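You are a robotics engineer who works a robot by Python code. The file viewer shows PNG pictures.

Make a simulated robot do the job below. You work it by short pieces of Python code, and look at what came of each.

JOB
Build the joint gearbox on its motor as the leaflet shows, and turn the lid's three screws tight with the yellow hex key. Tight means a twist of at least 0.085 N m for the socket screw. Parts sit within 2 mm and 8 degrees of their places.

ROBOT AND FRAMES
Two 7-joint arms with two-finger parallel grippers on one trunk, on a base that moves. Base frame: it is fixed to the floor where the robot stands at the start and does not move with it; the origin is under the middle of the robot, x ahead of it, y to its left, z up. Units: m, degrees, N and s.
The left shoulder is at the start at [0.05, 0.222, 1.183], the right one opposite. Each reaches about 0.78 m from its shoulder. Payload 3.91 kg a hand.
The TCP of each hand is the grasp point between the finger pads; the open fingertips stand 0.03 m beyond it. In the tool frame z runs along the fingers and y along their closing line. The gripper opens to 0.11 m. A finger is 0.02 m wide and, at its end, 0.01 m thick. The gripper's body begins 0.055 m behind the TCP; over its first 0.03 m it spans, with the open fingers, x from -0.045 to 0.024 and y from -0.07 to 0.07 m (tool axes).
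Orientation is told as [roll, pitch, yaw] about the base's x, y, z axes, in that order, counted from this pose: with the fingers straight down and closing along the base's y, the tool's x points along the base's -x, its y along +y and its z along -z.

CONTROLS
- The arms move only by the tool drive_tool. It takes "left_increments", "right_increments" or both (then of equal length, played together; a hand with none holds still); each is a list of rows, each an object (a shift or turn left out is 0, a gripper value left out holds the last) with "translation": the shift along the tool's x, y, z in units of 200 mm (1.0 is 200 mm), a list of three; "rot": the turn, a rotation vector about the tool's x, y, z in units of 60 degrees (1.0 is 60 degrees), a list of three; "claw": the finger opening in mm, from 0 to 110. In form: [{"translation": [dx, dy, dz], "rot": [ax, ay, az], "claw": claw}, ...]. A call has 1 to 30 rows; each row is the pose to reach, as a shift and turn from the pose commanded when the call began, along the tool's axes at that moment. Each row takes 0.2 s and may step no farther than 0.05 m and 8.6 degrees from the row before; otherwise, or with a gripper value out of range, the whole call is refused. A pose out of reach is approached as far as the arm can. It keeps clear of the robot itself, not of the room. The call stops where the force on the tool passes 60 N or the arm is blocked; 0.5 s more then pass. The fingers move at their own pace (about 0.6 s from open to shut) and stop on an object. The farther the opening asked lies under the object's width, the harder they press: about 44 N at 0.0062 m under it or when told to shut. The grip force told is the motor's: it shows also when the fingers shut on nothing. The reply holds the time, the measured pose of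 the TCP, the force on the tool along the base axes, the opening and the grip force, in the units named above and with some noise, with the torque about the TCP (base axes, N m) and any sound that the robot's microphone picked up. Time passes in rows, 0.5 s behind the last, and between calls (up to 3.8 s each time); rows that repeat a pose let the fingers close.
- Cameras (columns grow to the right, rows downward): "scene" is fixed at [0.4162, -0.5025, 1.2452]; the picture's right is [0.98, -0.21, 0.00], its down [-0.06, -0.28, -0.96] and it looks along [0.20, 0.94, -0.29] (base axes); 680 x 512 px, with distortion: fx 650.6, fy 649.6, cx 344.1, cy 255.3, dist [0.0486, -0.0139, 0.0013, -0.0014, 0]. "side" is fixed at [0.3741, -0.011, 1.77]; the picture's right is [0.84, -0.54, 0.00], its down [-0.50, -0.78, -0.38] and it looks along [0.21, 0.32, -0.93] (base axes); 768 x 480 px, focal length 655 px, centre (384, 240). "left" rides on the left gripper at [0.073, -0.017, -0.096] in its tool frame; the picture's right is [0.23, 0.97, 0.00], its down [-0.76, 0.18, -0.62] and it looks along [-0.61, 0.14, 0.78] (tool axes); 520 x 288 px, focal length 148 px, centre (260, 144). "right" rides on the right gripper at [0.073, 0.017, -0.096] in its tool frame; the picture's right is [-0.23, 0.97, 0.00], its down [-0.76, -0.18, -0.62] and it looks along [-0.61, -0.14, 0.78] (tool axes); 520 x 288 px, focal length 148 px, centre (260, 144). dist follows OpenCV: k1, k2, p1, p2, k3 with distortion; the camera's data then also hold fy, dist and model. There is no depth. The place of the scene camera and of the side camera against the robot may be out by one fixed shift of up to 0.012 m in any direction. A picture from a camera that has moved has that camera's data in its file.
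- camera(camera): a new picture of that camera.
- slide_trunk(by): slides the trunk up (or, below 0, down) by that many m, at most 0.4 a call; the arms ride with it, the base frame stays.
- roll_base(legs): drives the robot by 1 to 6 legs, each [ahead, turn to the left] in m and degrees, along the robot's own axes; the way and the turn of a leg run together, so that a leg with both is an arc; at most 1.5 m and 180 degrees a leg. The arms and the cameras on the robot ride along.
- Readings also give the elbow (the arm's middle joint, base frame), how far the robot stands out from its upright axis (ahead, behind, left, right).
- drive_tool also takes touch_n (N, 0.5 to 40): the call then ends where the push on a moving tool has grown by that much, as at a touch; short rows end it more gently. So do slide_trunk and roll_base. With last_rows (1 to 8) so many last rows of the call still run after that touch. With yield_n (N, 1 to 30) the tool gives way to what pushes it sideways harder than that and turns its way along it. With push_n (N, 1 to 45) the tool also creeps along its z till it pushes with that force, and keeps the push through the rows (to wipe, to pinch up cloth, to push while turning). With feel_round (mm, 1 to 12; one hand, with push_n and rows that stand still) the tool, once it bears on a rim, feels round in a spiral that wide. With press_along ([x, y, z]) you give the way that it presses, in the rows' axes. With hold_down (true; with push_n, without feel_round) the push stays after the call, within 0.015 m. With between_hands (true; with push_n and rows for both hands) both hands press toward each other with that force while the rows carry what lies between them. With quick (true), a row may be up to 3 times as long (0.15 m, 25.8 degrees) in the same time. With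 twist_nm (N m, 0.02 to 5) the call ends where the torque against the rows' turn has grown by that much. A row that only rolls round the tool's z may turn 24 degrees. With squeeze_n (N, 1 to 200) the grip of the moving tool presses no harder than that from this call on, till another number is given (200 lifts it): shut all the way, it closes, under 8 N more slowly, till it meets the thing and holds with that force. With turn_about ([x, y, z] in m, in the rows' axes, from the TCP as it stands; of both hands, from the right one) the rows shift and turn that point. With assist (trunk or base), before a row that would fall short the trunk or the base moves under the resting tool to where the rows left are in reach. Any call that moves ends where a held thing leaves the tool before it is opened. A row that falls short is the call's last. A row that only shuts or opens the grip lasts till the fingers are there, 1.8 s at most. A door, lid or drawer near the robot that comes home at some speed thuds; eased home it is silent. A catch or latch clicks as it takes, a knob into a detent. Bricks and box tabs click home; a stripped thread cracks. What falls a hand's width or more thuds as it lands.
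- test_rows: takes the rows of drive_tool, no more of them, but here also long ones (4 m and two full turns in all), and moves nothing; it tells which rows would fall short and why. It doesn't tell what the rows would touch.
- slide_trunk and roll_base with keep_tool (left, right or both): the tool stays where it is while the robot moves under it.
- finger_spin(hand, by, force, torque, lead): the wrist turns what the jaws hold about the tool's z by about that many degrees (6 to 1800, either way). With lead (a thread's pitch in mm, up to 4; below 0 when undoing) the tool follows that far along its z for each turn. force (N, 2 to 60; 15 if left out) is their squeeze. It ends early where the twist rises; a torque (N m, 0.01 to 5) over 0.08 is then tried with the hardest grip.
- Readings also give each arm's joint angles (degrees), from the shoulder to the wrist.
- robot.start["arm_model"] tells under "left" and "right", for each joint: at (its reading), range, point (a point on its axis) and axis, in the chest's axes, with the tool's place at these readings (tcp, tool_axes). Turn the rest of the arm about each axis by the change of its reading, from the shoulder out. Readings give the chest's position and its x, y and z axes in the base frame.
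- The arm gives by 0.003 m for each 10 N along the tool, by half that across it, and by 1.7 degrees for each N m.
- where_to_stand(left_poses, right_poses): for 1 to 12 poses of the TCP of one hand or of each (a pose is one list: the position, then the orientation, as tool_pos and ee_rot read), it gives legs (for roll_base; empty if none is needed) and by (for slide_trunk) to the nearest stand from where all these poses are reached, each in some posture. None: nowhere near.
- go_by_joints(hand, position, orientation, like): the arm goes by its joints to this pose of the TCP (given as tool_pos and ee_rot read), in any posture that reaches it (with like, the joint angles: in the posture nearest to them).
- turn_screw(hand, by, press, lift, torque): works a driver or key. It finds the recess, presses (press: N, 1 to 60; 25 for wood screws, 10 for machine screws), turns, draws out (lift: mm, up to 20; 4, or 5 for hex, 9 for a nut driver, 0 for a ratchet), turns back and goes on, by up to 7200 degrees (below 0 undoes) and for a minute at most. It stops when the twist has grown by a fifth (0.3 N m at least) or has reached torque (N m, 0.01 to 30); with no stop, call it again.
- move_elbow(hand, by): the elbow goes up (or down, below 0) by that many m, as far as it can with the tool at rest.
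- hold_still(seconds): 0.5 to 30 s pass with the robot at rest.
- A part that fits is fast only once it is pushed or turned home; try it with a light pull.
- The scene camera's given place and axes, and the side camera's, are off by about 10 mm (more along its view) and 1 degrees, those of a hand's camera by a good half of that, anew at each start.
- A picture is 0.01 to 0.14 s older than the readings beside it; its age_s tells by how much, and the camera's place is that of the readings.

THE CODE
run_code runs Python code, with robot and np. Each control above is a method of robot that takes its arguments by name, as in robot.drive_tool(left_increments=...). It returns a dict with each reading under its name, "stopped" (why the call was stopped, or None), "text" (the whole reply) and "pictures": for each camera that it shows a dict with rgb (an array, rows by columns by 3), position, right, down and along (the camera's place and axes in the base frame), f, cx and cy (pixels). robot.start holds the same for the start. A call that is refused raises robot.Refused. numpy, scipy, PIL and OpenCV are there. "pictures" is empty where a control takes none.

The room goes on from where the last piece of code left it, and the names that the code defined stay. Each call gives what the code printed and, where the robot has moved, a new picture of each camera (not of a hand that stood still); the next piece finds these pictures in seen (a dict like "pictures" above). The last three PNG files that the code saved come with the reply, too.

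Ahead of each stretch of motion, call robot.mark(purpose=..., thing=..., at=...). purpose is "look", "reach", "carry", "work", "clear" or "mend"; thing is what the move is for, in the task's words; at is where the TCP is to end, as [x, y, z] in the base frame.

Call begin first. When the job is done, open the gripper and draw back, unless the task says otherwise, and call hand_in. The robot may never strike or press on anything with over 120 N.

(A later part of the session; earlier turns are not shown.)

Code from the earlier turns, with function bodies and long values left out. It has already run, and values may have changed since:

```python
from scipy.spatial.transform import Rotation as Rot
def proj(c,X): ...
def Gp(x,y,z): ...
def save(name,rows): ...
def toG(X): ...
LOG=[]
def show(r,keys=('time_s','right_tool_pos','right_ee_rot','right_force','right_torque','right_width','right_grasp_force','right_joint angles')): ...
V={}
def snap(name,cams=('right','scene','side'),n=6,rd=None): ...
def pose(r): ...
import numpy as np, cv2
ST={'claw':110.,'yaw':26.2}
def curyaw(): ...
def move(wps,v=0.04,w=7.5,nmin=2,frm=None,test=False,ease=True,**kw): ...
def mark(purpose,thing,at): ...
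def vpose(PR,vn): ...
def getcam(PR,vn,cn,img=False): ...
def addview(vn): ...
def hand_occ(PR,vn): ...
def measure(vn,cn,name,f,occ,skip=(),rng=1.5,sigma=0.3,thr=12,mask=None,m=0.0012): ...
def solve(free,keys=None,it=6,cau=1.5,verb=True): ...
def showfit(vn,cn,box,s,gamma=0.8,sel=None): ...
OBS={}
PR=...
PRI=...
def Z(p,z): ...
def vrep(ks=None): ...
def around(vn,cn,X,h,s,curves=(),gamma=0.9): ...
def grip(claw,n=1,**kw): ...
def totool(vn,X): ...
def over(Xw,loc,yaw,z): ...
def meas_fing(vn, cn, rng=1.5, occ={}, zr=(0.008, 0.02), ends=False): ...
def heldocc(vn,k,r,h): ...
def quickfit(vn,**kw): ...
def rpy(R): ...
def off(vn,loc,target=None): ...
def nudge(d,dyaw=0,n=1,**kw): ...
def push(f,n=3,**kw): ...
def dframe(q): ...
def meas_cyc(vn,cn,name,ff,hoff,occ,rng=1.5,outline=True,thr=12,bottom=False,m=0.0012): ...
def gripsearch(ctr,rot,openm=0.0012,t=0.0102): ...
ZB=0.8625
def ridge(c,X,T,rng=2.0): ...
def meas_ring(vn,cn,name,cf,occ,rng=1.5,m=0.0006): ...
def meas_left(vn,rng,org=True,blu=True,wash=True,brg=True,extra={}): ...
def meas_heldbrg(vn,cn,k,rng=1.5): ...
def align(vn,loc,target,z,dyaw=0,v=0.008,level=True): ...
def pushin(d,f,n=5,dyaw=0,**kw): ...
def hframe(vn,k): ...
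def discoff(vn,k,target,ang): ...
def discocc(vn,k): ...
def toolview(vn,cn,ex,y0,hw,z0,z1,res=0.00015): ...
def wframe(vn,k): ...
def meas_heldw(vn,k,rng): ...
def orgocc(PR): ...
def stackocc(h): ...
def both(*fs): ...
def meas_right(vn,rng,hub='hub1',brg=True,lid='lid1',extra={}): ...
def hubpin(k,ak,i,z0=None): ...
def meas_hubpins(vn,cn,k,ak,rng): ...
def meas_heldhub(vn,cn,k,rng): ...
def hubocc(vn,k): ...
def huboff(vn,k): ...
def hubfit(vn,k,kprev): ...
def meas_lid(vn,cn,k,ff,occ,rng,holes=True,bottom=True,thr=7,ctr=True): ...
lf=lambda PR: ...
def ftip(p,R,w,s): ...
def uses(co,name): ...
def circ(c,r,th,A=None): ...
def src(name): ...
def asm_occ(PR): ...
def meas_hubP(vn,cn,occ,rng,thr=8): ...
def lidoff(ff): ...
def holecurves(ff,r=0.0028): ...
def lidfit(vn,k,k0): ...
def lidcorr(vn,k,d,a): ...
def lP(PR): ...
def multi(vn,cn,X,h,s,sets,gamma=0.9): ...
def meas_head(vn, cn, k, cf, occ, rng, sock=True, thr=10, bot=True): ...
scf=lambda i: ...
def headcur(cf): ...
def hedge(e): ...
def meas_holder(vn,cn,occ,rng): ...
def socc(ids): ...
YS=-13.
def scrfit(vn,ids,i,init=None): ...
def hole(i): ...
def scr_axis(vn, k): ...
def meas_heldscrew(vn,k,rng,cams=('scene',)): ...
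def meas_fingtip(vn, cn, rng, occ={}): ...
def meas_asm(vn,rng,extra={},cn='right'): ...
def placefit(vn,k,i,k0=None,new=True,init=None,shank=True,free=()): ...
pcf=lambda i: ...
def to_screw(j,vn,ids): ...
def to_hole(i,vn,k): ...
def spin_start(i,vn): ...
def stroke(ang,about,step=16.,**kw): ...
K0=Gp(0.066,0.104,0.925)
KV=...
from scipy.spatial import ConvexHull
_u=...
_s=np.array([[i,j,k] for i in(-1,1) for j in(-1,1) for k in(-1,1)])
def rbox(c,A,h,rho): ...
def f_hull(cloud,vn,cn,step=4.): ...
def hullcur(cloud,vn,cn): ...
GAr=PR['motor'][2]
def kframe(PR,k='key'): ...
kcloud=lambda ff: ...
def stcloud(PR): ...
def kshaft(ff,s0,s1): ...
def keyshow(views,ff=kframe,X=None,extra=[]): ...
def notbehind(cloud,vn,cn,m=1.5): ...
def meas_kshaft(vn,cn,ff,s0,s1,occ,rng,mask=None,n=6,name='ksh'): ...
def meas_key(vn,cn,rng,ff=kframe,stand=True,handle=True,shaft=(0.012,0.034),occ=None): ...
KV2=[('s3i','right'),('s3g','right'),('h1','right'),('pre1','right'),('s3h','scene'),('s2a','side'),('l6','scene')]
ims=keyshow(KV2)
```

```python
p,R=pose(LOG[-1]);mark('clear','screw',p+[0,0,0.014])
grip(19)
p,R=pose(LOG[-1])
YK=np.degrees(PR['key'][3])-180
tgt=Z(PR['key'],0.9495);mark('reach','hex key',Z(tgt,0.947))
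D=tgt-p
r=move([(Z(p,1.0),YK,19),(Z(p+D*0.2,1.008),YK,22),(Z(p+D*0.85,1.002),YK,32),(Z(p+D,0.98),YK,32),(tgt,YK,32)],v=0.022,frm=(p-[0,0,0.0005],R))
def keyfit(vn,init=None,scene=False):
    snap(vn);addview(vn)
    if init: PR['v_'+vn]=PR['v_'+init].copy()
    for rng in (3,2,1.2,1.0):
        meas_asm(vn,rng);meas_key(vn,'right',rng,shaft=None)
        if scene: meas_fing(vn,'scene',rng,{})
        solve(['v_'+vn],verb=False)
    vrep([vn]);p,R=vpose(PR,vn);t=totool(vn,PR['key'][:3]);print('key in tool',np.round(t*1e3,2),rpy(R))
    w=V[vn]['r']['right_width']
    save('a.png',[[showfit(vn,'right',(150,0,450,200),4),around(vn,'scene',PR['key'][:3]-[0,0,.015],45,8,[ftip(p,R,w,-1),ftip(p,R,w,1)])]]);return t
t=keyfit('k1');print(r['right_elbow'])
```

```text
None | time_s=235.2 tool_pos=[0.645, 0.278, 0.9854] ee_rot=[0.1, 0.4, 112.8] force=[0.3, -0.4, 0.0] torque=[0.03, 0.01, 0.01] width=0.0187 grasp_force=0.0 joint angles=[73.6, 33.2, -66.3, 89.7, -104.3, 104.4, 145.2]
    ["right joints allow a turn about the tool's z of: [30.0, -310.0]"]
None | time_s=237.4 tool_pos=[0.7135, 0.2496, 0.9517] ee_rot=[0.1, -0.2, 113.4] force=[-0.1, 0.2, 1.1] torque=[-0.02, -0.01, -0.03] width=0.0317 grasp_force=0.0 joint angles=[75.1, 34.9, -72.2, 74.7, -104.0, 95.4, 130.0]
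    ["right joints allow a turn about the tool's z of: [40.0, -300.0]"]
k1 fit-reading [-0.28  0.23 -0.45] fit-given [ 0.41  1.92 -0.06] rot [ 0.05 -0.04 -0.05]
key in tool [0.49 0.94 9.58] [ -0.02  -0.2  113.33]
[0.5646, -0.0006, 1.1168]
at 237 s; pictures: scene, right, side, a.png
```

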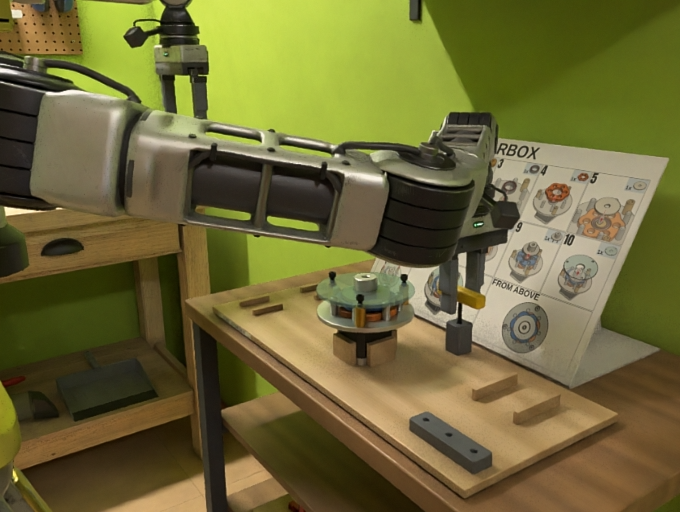

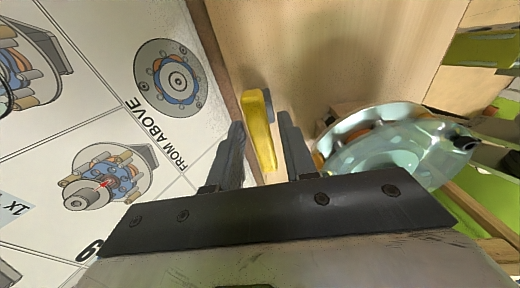

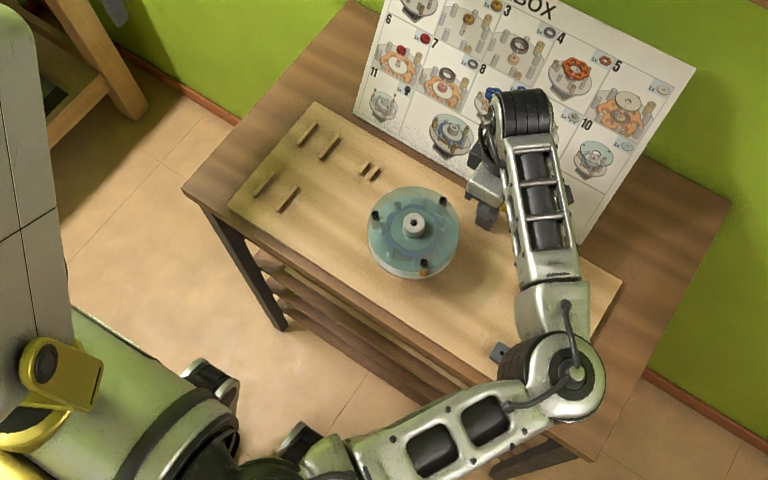

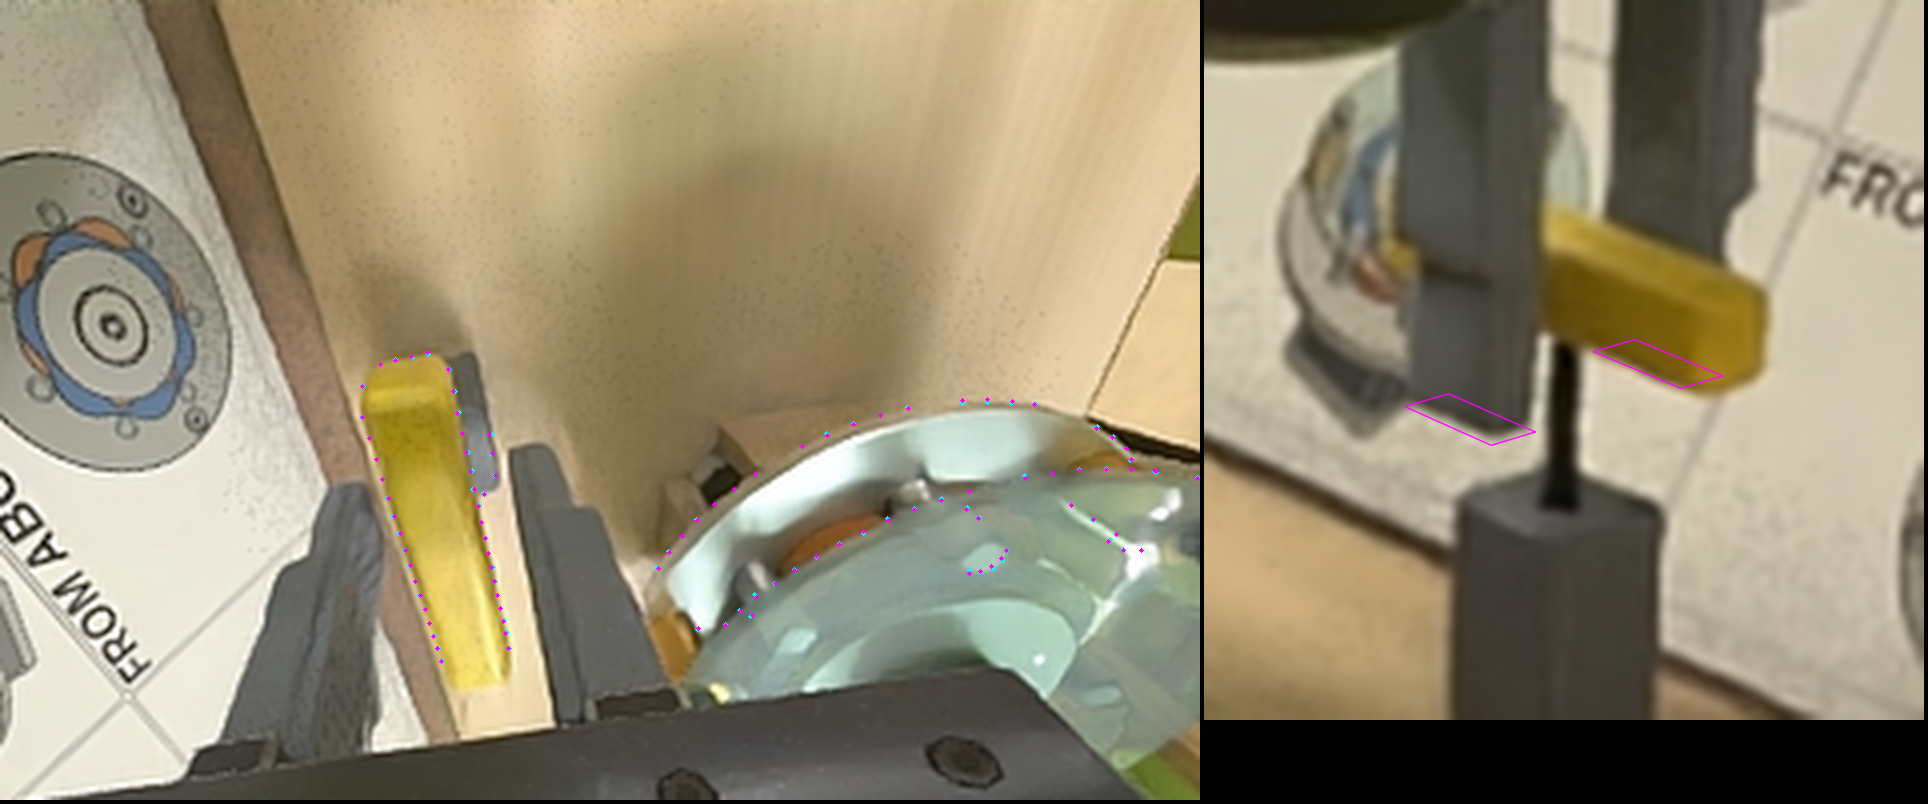

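```python
sx=[t[0]*0.7/0.2,t[1]*0.7/0.2,0]
r=robot.drive_tool(right_increments=[{'translation':sx},{'translation':sx,'claw':0.0}],squeeze_n=200);LOG.append(r);ST['claw']=0;show(r)
t=keyfit('kg','k1')
PR['P0']=np.r_[hole(0)[:2],0.9630];PRI['P0']=(PR['P0'].copy(),np.array([.0005,.0005,.003]))
for k in list(OBS):
    if k[2][:2] in ('P0','P1','P2') and k[0] in ('s1g','s2g'): OBS.pop(k)
HV={0:[('k1','scene'),('k1','side'),('kg','scene')],1:[('k1','scene'),('k1','side'),('kg','scene'),('s2e','right'),('s3h','right')],2:[('k1','scene'),('k1','side'),('kg','scene'),('s3i','right'),('s3h','right'),('s3f','right')]}
for rng in (2,1.2,1.0):
    for i in range(3):
        for v_,cn in HV[i]: meas_head(v_,cn,'P%d'%i,pcf(i),hand_occ(PR,v_) if cn=='right' else {},rng,sock=False,bot=(cn!='side'))
    solve(['P0','P1','P2'],verb=(rng==1.0))
for i in range(3): print(i,np.round((PR['P%d'%i]-hole(i))*1e3,2))
save('b.png',[[around(v_,cn,PR['P%d'%i],11,14,headcur(pcf(i)),gamma=0.7) for v_,cn in HV[i][:2]+HV[i][3:]] for i in range(3)])
```

```text
None | time_s=238.1 tool_pos=[0.7127, 0.2505, 0.9492] ee_rot=[0.0, -0.2, 113.4] force=[0.6, 0.1, 0.5] torque=[0.03, -0.03, -0.01] width=0.015 grasp_force=43.8 joint angles=[75.0, 35.0, -72.2, 75.0, -104.1, 95.3, 130.2]
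    ["right joints allow a turn about the tool's z of: [40.0, -300.0]"]
kg fit-reading [-0.64 -0.3   0.77] fit-given [ 1.02  1.49 -0.3 ] rot [ 0.06 -0.02 -0.04]
key in tool [1.29 0.03 8.29] [ -0.09  -0.25 113.33]
n 310 mad 0.56
   P0 [0.6448 0.2769 0.9636] +- [0.13 0.23 0.16]
   P1 [0.5553 0.3098 0.9629] +- [0.04 0.07 0.1 ]
   P2 [0.5723 0.2157 0.9636] +- [0.04 0.05 0.09]
0 [-0.04 -0.39  9.89]
1 [-0.33  0.43  9.2 ]
2 [-0.16 -0.24  9.86]
at 238 s; pictures: scene, right, side, a.png, b.png
```

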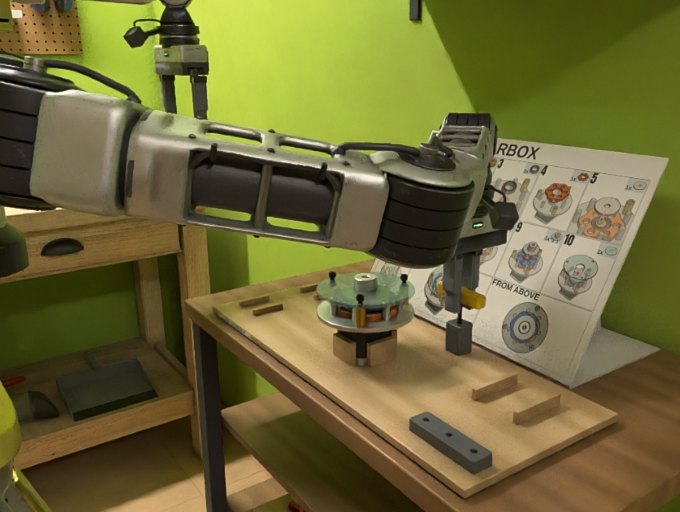

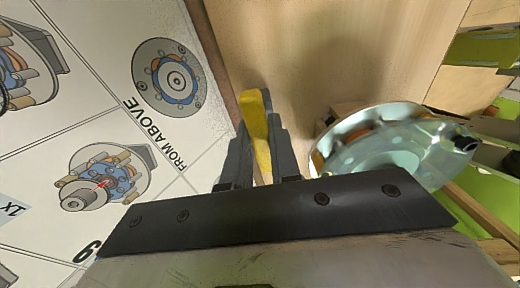

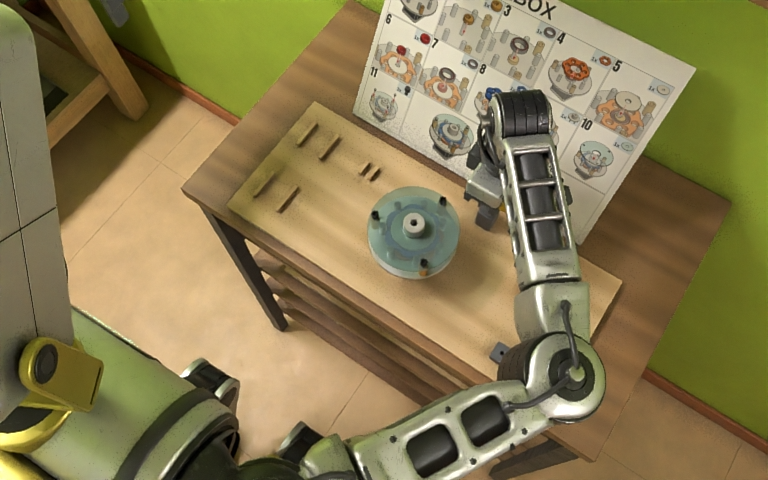

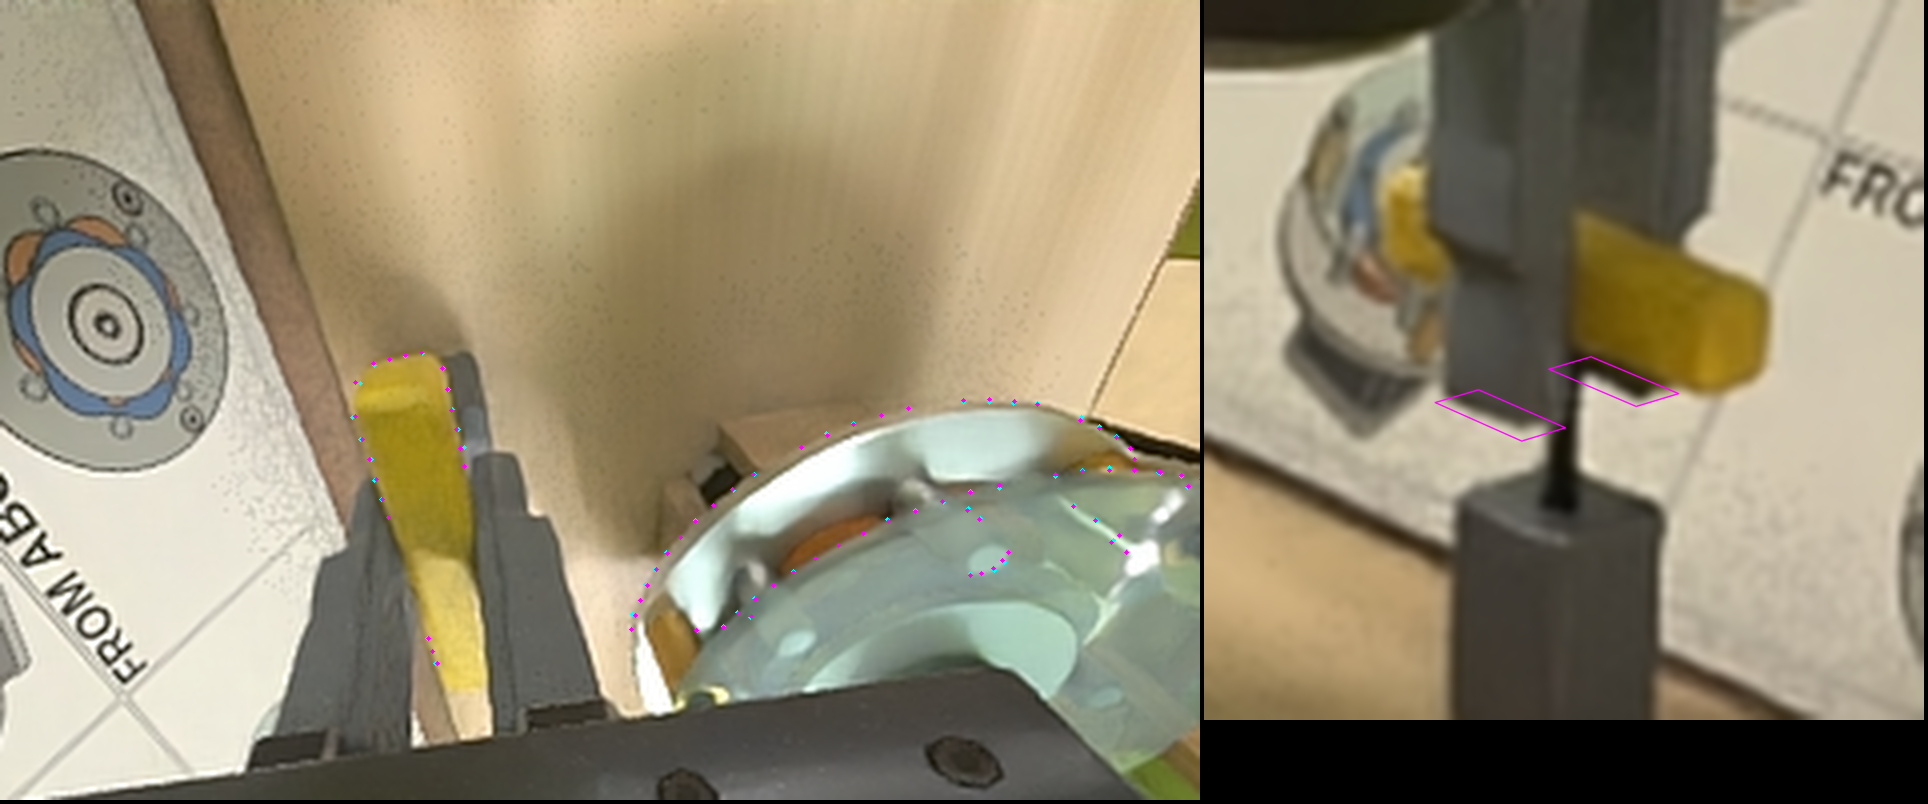

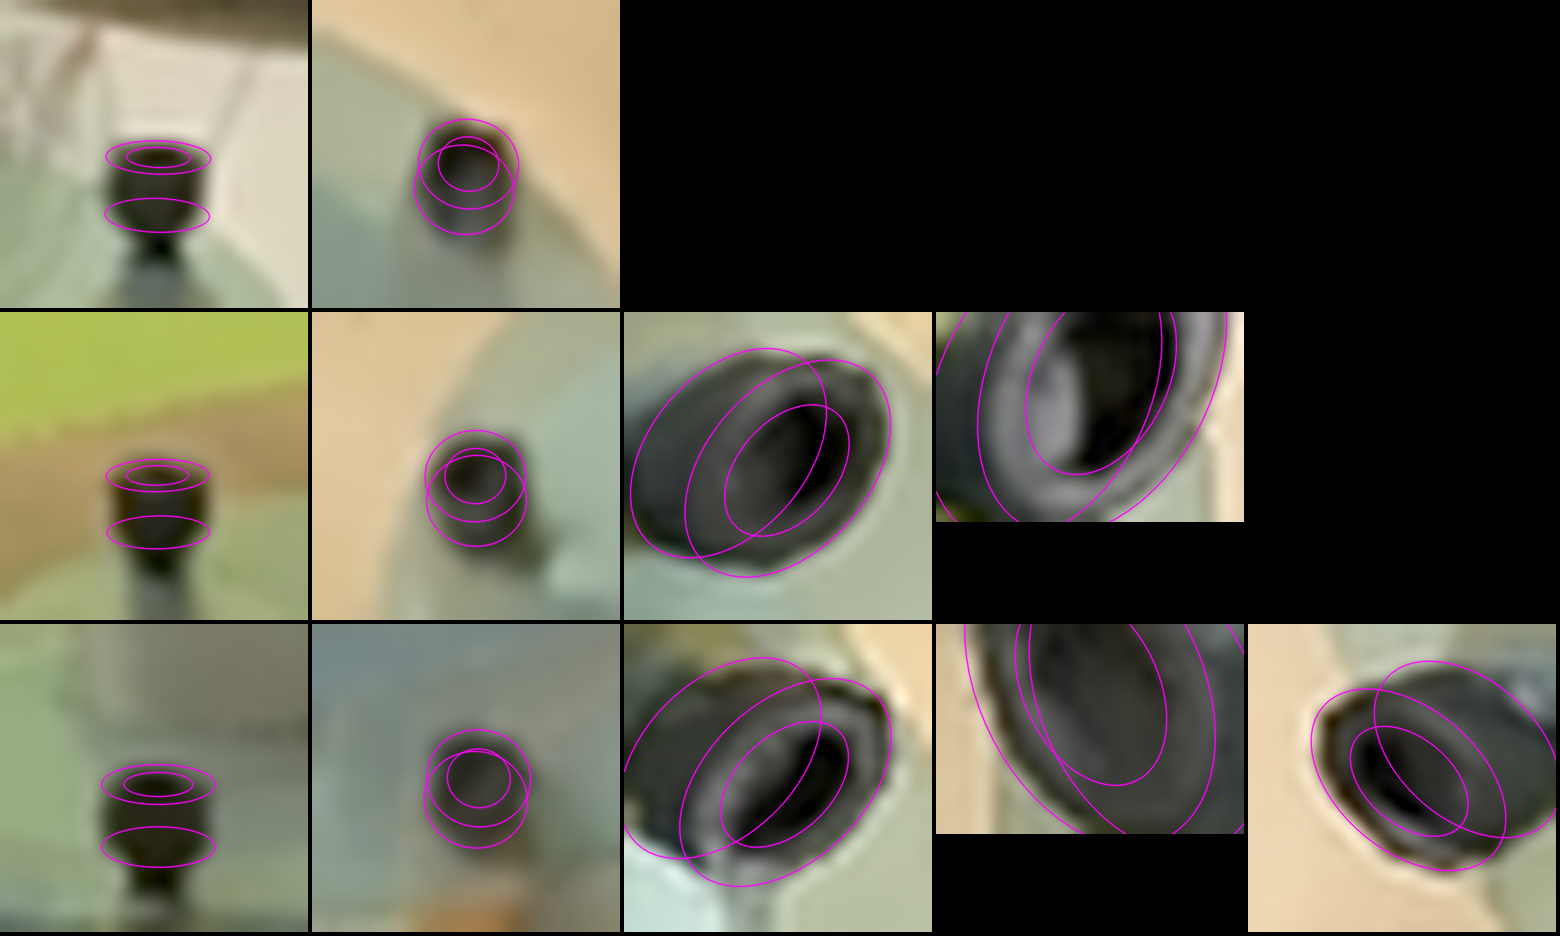

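```python
p,R=pose(LOG[-1]);y0=curyaw()
KLOC=np.array([0.001,0.0])
tgt=over(PR['P0'],KLOC,YS,0.9636+0.0875+0.007)
mark('carry','hex key',tgt)
r=move([(Z(p,1.003),y0)],v=0.016)
assert not r['stopped'] and abs(r['right_width']-0.015)<0.001
p,R=pose(LOG[-1]);D=tgt-p;dy=YS-y0
r=move([(Z(p+D*0.03,1.045),y0+dy*0.2),(Z(p+D*0.35,1.072),y0+dy*0.5),(Z(p+D*0.92,1.07),y0+dy*0.85),(tgt,YS)],w=8.0,ease=False)
vn='k2';snap(vn);addview(vn);print(r['right_elbow'])
X=PR['P0']+[0,0,0.03]
save('a.png',[[around(vn,'right',PR['P0'],50,8,gamma=0.7),around(vn,'scene',X,50,8,gamma=0.8)]])
```

```text
None | time_s=239.4 tool_pos=[0.7136, 0.2497, 1.0047] ee_rot=[0.1, -0.2, 113.4] force=[-0.4, -0.1, 0.4] torque=[0.0, 0.0, 0.02] width=0.015 grasp_force=44.0 joint angles=[80.2, 34.9, -70.2, 75.4, -101.3, 101.4, 130.8]
    ["right joints allow a turn about the tool's z of: [40.0, -300.0]"]
None | time_s=245.7 tool_pos=[0.6459, 0.2764, 1.0576] ee_rot=[0.2, 0.0, -13.0] force=[0.0, 0.2, -0.3] torque=[-0.04, 0.03, 0.04] width=0.015 grasp_force=43.9 joint angles=[90.4, 35.4, -77.6, 88.9, -89.9, 102.5, -87.2]
    ["right joints allow a turn about the tool's z of: [260.0, -80.0]"]
[0.5746, 0.0018, 1.1854]
at 246 s; pictures: scene, right, side, a.png
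```

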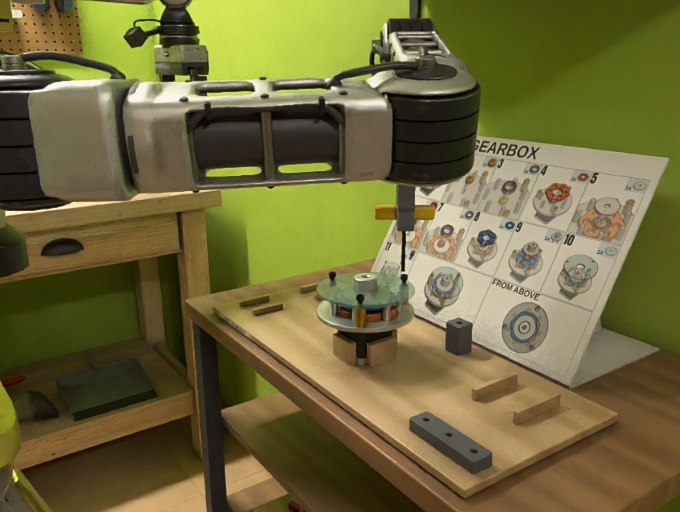

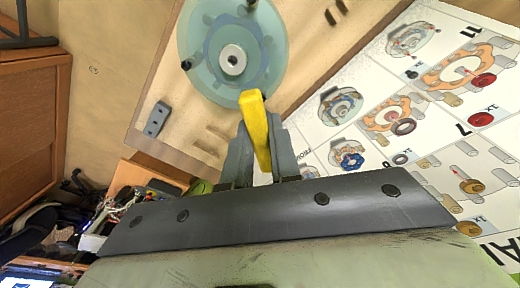

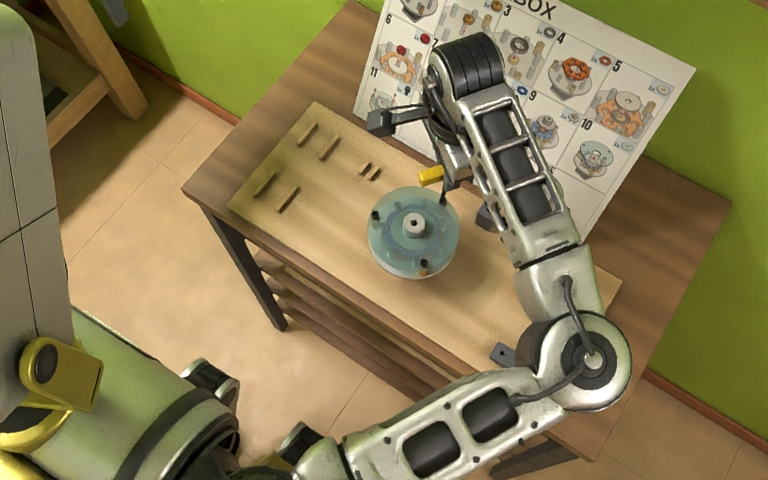

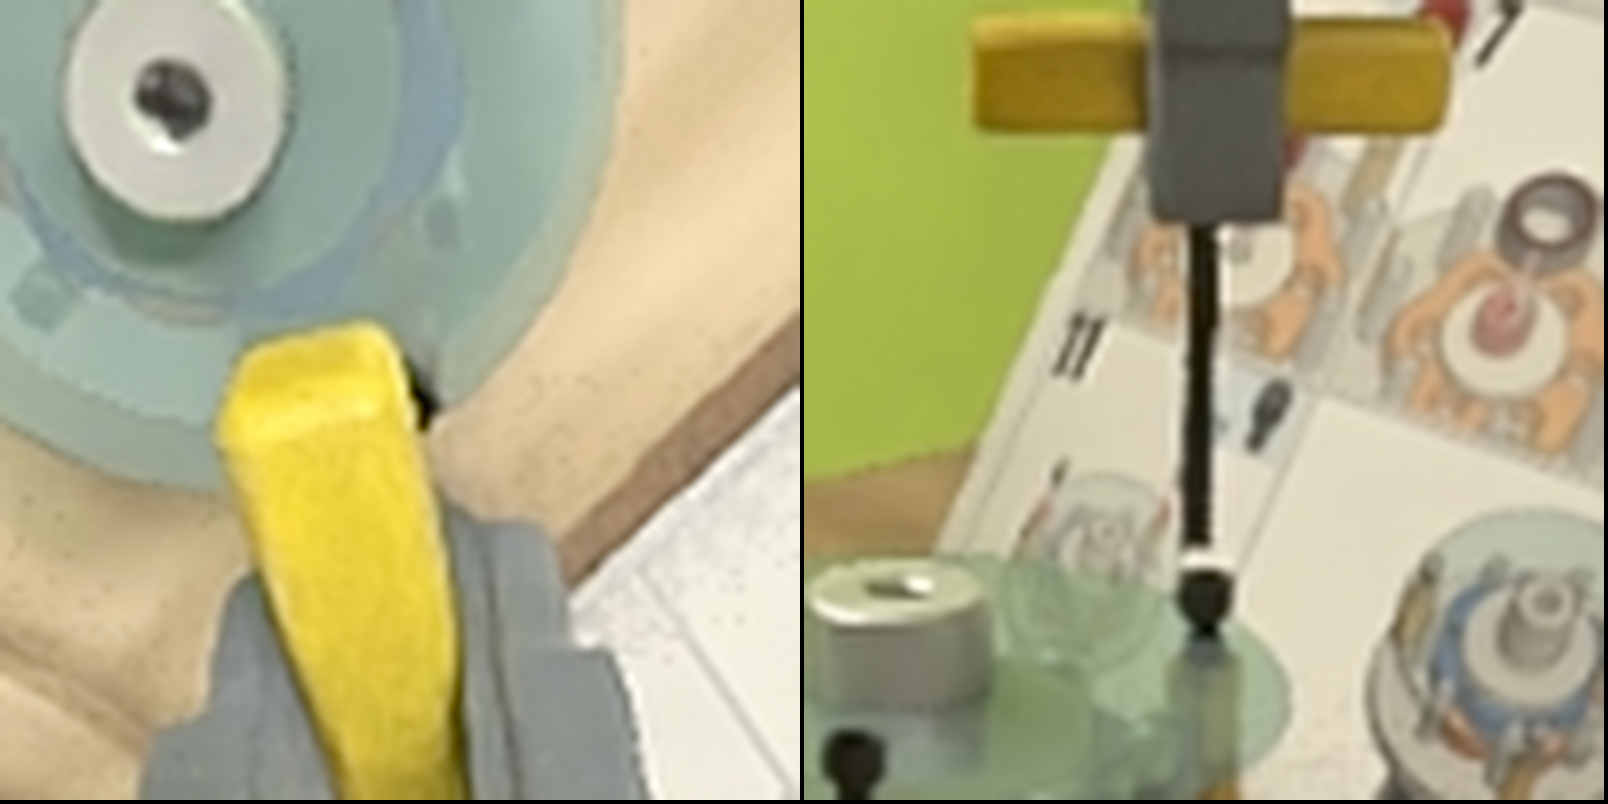

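```python
PR['kl']=np.array([0.0795]);PRI['kl']=(PR['kl'].copy(),0.003)
PR['hk']=np.r_[0.0013,0,0.0083,0,0,0];PRI['hk']=(PR['hk'].copy(),np.array([.001,.0002,.001,.003,.003,.015]))
def meas_heldkey(vn,k,rng,cams=('right','scene')):
    ff=hframe(vn,k);o=hand_occ(PR,vn)
    for cn in cams:
        meas_key(vn,cn,rng,ff,stand=False,shaft=None,occ=o)
        if cn!='right':
            meas_kshaft(vn,cn,ff,0.03,PR['kl'][0]-0.002,o,min(rng,2),n=14)
            cp=getcam(PR,vn,cn)['position'];c,A=ff(PR);d=c-cp;d[2]=0;d/=np.linalg.norm(d);nn=np.array([-d[1],d[0],0])
            def g(PR,nn=nn,d=d):
                c,A=ff(PR);return np.array([c-A[:,2]*PR['kl'][0]+nn*u-d*0.002 for u in (-.0008,0,.0008)]),np.tile(nn,(3,1))
            if cn=='scene': measure(vn,cn,'ktip',g,o,(),rng,0.3,14)
def keyocc(vn,k):
    p,R=vpose(PR,vn);o={}
    for i,x in enumerate(np.linspace(-0.033,0.033,9)):
        c=p+R@(PR[k][:3]+[x,0,0]);o['kk%d'%i]=(c[0],c[1],0.0098,c[2]-0.009,c[2]+0.009)
    return o
def tipfit(vn,k,i,k0=None,new=True,free=(),target=None,pic=True):
    if new: snap(vn);addview(vn)
    if k0:
        PR[k]=PR[k0].copy();PRI[k]=(PR[k0].copy(),np.array([.0004,.0002,.0005,.003,.003,.012]))
    for rng in (3,2,1.2,1.0):
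        meas_asm(vn,rng,keyocc(vn,k));meas_fing(vn,'scene',rng,keyocc(vn,k),zr=(0.021,0.028));meas_fingtip(vn,'scene',rng)
        meas_heldkey(vn,k,rng)
        solve(['v_'+vn,k]+list(free),verb=False)
    vrep([vn]);c,A=hframe(vn,k)(PR);tip=c-A[:,2]*PR['kl'][0];p,R=vpose(PR,vn);d=tip-(PR['P%d'%i] if target is None else target)
    print('key in hand',np.round(PR[k][:3]*1e3,2),np.round(np.degrees(PR[k][3:]),2),'len',PR['kl'].round(4),'tip in tool',np.round(totool(vn,tip)*1e3,2),'rpy',rpy(R),'TCP',p.round(4))
    print('tip-head base xy',np.round(d*1e3,2),'tool xy',np.round((R.T@d)[:2]*1e3,2),'lean',np.round(np.degrees(A[:2,2]),2),'tip z',tip[2].round(4))
    u=proj(getcam(PR,vn,'scene'),tip+[0,0,.035])[0].round()
    if pic: save('a.png',[[showfit(vn,'right',(150,0,370,190),4),showfit(vn,'scene',(u[0]-40,u[1]-48,u[0]+40,u[1]+48),8)]])
    return d
d=tipfit('k2','hk',0,new=False,free=['kl','kr'])
```

```text
k2 fit-reading [-1.84 -0.49 -0.28] fit-given [-0.19 -0.28  0.38] rot [ 0.04 -0.02  0.07]
key in hand [0.72 0.13 9.29] [-0.13  0.07  0.6 ] len [0.0786] tip in tool [ 1.54  0.22 87.84] rpy [  0.11  -0.06 -12.95] TCP [0.6441 0.2759 1.0573]
tip-head base xy [-2.1  -0.26  5.85] tool xy [ 1.98 -0.71] lean [ 0.49 -0.3 ] tip z 0.9695
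at 246 s; pictures: a.png
```

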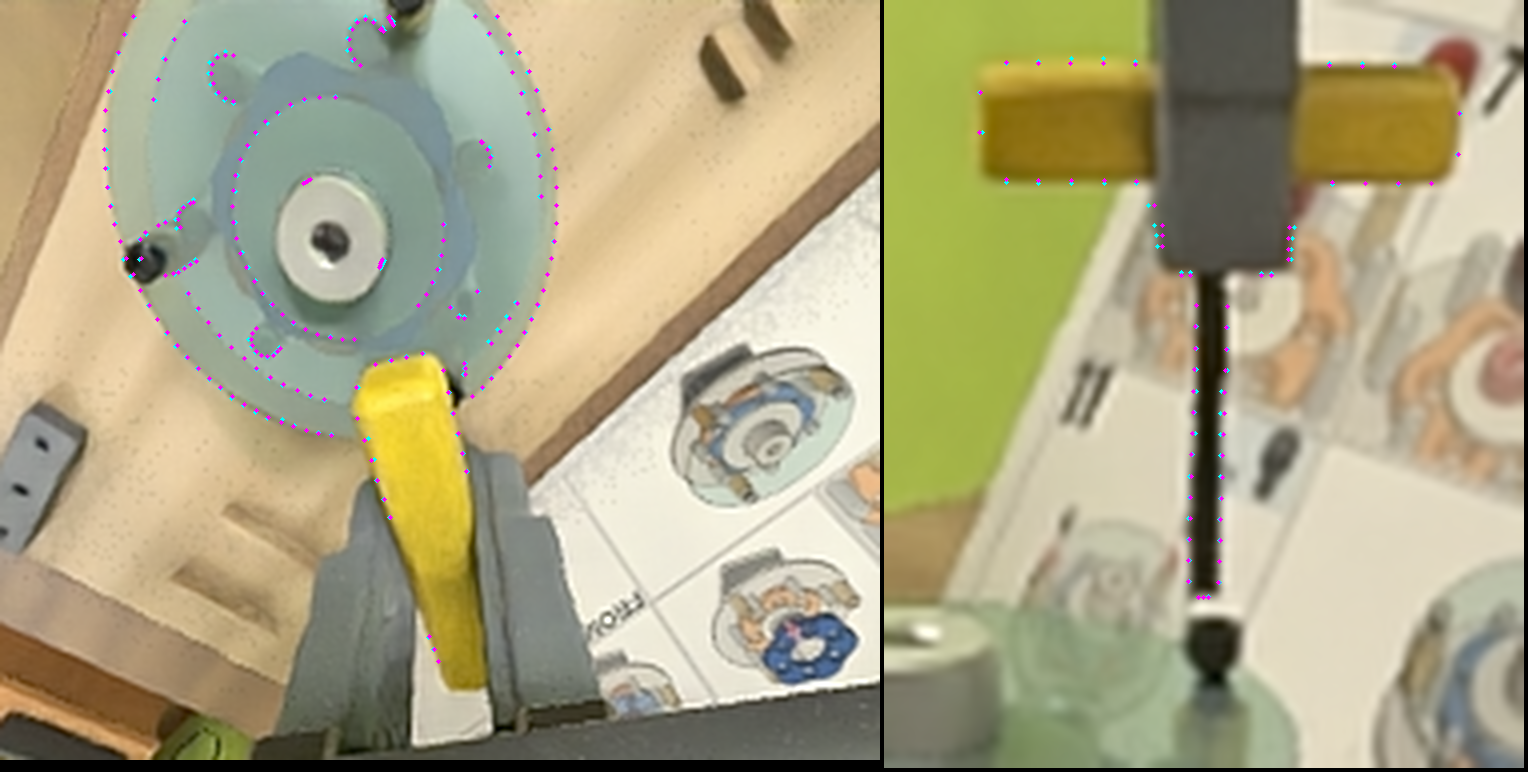

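```python
dd=-d*0.8;dd[2]=-0.0008
r=nudge(dd)
d=tipfit('k3','hk3',0,k0='hk')
def drive(i,by=2200,torque=0.13):
    p,R=pose(LOG[-1]);j0=LOG[-1]['right_joint angles'][6];y0=curyaw()
    mark('work','screw',Z(p,0.9595-0.003+0.0878))
    r=robot.turn_screw(hand='right',by=by,press=10,lift=5,torque=torque);LOG.append(r);show(r)
    ST['yaw']=y0-(r['right_joint angles'][6]-j0);ST['yaw']=curyaw();print('yaw',ST['yaw'],r['right_elbow']);return r
if np.hypot(d[0],d[1])<0.0013 and 0.003<d[2]<0.009:
    r=drive(0)
    print({k:v for k,v in r.items() if not k.startswith(('left','right_','chest')) and k not in('text','pictures')})
    vn='k4';snap(vn);addview(vn)
    X=PR['P0']+[0,0,0.03]
    save('b.png',[[around(vn,'right',PR['P0'],50,8,gamma=0.7),around(vn,'scene',X,50,8,gamma=0.8)]])
```

```text
None | time_s=246.2 tool_pos=[0.6475, 0.2757, 1.0556] ee_rot=[0.1, 0.0, -13.1] force=[0.0, -0.1, -0.2] torque=[-0.02, 0.01, -0.01] width=0.015 grasp_force=43.6 joint angles=[90.3, 35.2, -77.7, 88.3, -90.1, 102.4, -87.5]
    ["right joints allow a turn about the tool's z of: [260.0, -80.0]"]
k3 fit-reading [-1.32  0.77  0.49] fit-given [-1.52 -0.99  0.42] rot [ 0.02 -0.04  0.05]
key in hand [0.76 0.1  9.32] [-0.2   0.14  0.34] len [0.0786] tip in tool [ 1.22  0.29 87.87] rpy [  0.07  -0.02 -13.23] TCP [0.6462 0.2765 1.0561]
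tip-head base xy [0.28 0.26 4.6 ] tool xy [-0.22  0.33] lean [ 0.26 -0.28] tip z 0.9682
None | time_s=304.6 tool_pos=[0.6445, 0.2749, 1.0518] ee_rot=[-0.6, -0.7, 120.1] force=[0.9, 0.0, -0.1] torque=[-0.01, -0.03, -0.02] width=0.015 grasp_force=44.1 joint angles=[85.9, 35.0, -72.0, 89.5, -93.5, 104.7, 139.4]
    ['turned: 381.0']
yaw -239.90733046842172 [0.5731, 0.0051, 1.1647]
{'stopped': None, 'time_s': 304.6, 'trunk travel left (down, up)': [-0.42, 0.063], 'robot x, y, heading': [0.1348, 0.2078, 26.1], 'stands out': [0.544, 0.293, 0.514, 0.448], 'turned': 381.0}
at 305 s; pictures: scene, right, side, a.png, b.png
```

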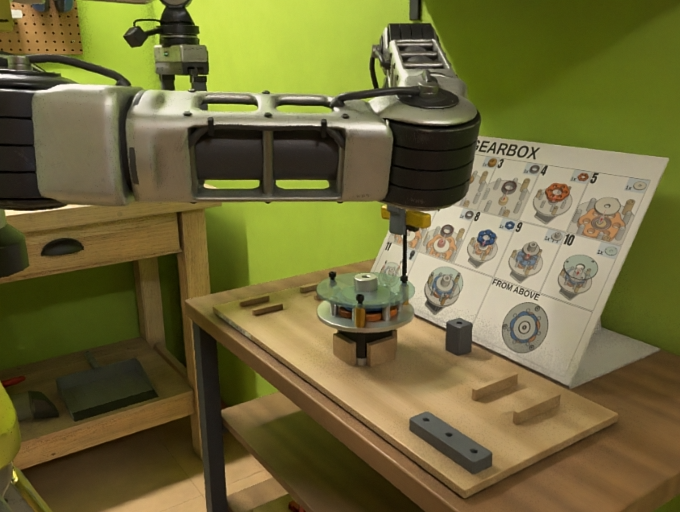

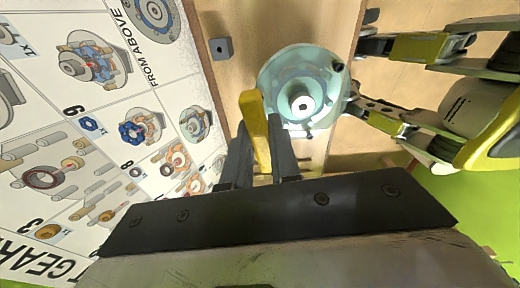

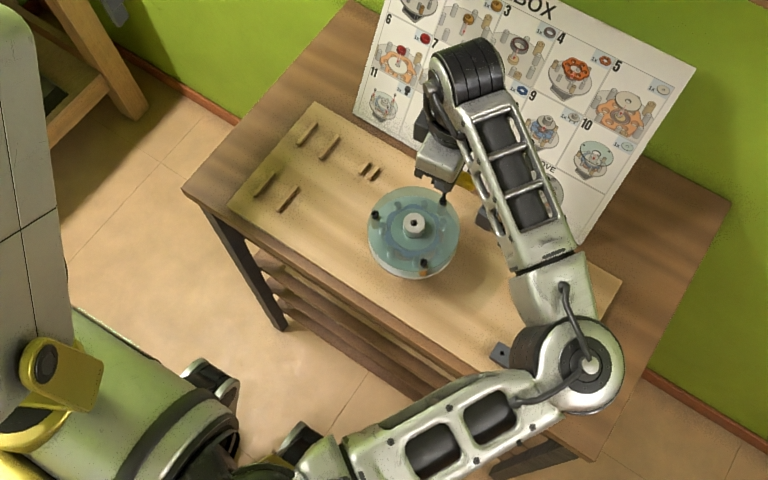

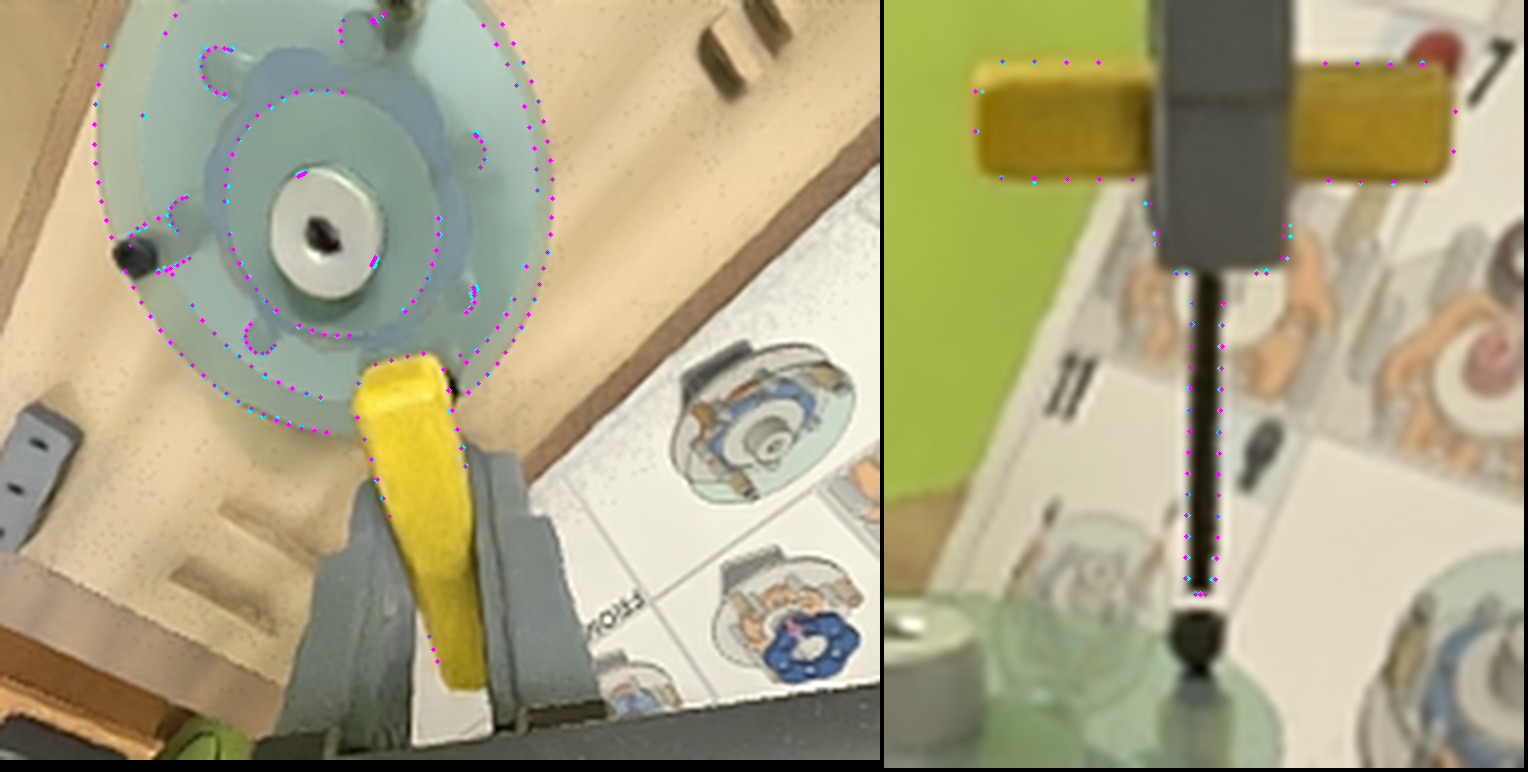

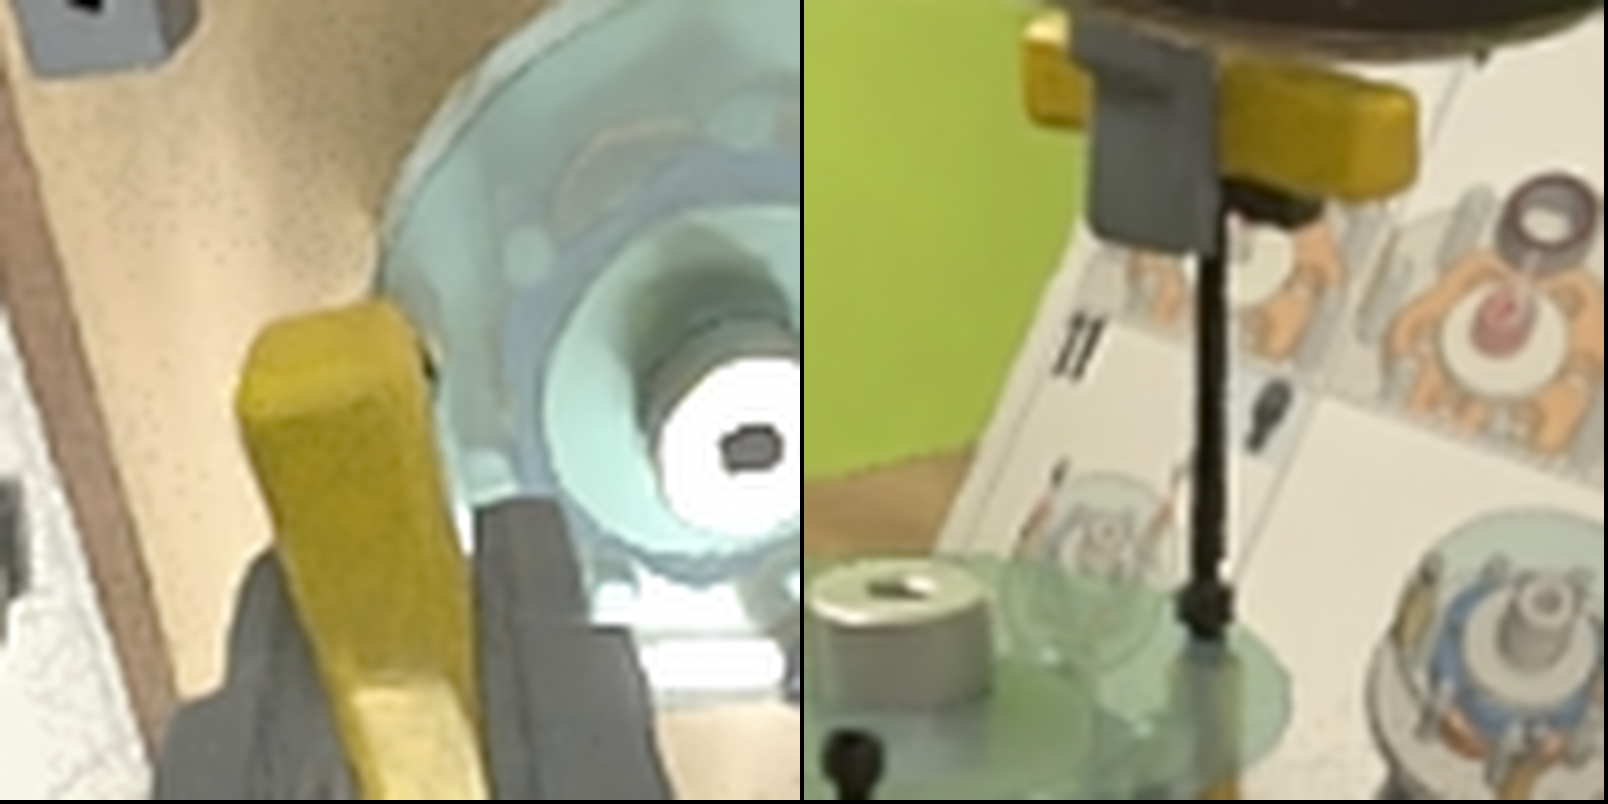

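```python
def headz(i,vn,occ={},xy=False):
    k='P%d'%i
    for key in list(OBS):
        if key[2][:2]==k and len(key[2])==3: OBS.pop(key)
    PRI[k]=(np.r_[PXY[i],PR[k][2]],np.array([.0001,.0001,.003]))
    for rng in (2,1.2,1.0):
        meas_head(vn,'scene',k,pcf(i),occ,rng,sock=False)
        solve([k],verb=False)
    print('head',i,'top above lid',round((PR[k][2]-PR['lidP'][2])*1e3,2))
    return around(vn,'scene',PR[k],12,16,headcur(pcf(i)),gamma=0.7),around(vn,'scene',PR[k],12,16,gamma=0.7)
PXY={i:(PR['P%d'%i][:2]*0.6+hole(i)[:2]*0.4).copy() for i in range(3)}
PR['P0'][2]-=0.001
d=tipfit('k4','hk4',0,k0='hk3',new=False)
ims=headz(0,'k4',{'sh':(PR['P0'][0],PR['P0'][1],0.003,0.963,1.0)})
save('b.png',[list(ims)+[around('k3','scene',PR['P0'],12,16,gamma=0.7)]])
print(LOG[-1]['text'])
```

```text
k4 fit-reading [-0.9   0.99  0.62] fit-given [1.19 0.86 0.52] rot [ 0.06  0.01 -0.06]
key in hand [ 0.87 -0.12  9.47] [-0.24  0.12  0.9 ] len [0.0786] tip in tool [ 2.1   0.06 88.02] rpy [ -0.43  -0.75 120.09] TCP [0.6436 0.2759 1.0524]
tip-head base xy [-0.24 -1.5   1.76] tool xy [1.15 0.95] lean [-0.34 -0.02] tip z 0.9644
head 0 top above lid 8.58
time_s: 304.6
left_tool_pos: [0.3677, 0.6914, 1.155]
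left_ee_rot: [0.0, 0.1, 26.1]
left_force: [-0.1, 0.1, 0.2]
left_torque: [-0.01, 0.01, -0.02]
left_width: 0.1098
left_grasp_force: 0.0
left_joint angles: [-26.6, 130.7, 33.2, 95.7, 125.5, -86.4, 25.6]
left_elbow: [0.0802, 0.6709, 1.3504]
right_tool_pos: [0.6445, 0.2749, 1.0518]
right_ee_rot: [-0.6, -0.7, 120.1]
right_force: [0.9, 0.0, -0.1]
right_torque: [-0.01, -0.03, -0.02]
right_width: 0.015
right_grasp_force: 44.1
right_joint angles: [85.9, 35.0, -72.0, 89.5, -93.5, 104.7, 139.4]
right_elbow: [0.5731, 0.0051, 1.1647]
trunk travel left (down, up): [-0.42, 0.063]
robot x, y, heading: [0.1348, 0.2078, 26.1]
stands out: [0.544, 0.293, 0.514, 0.448]
chest position: [0.1355, 0.207, 1.1777]
chest axes: [[0.8974, 0.4412, 0.0001], [-0.4412, 0.8974, 0.0], [-0.0001, 0.0, 1.0]]
turned: 381.0
at 305 s; pictures: a.png, b.png
```

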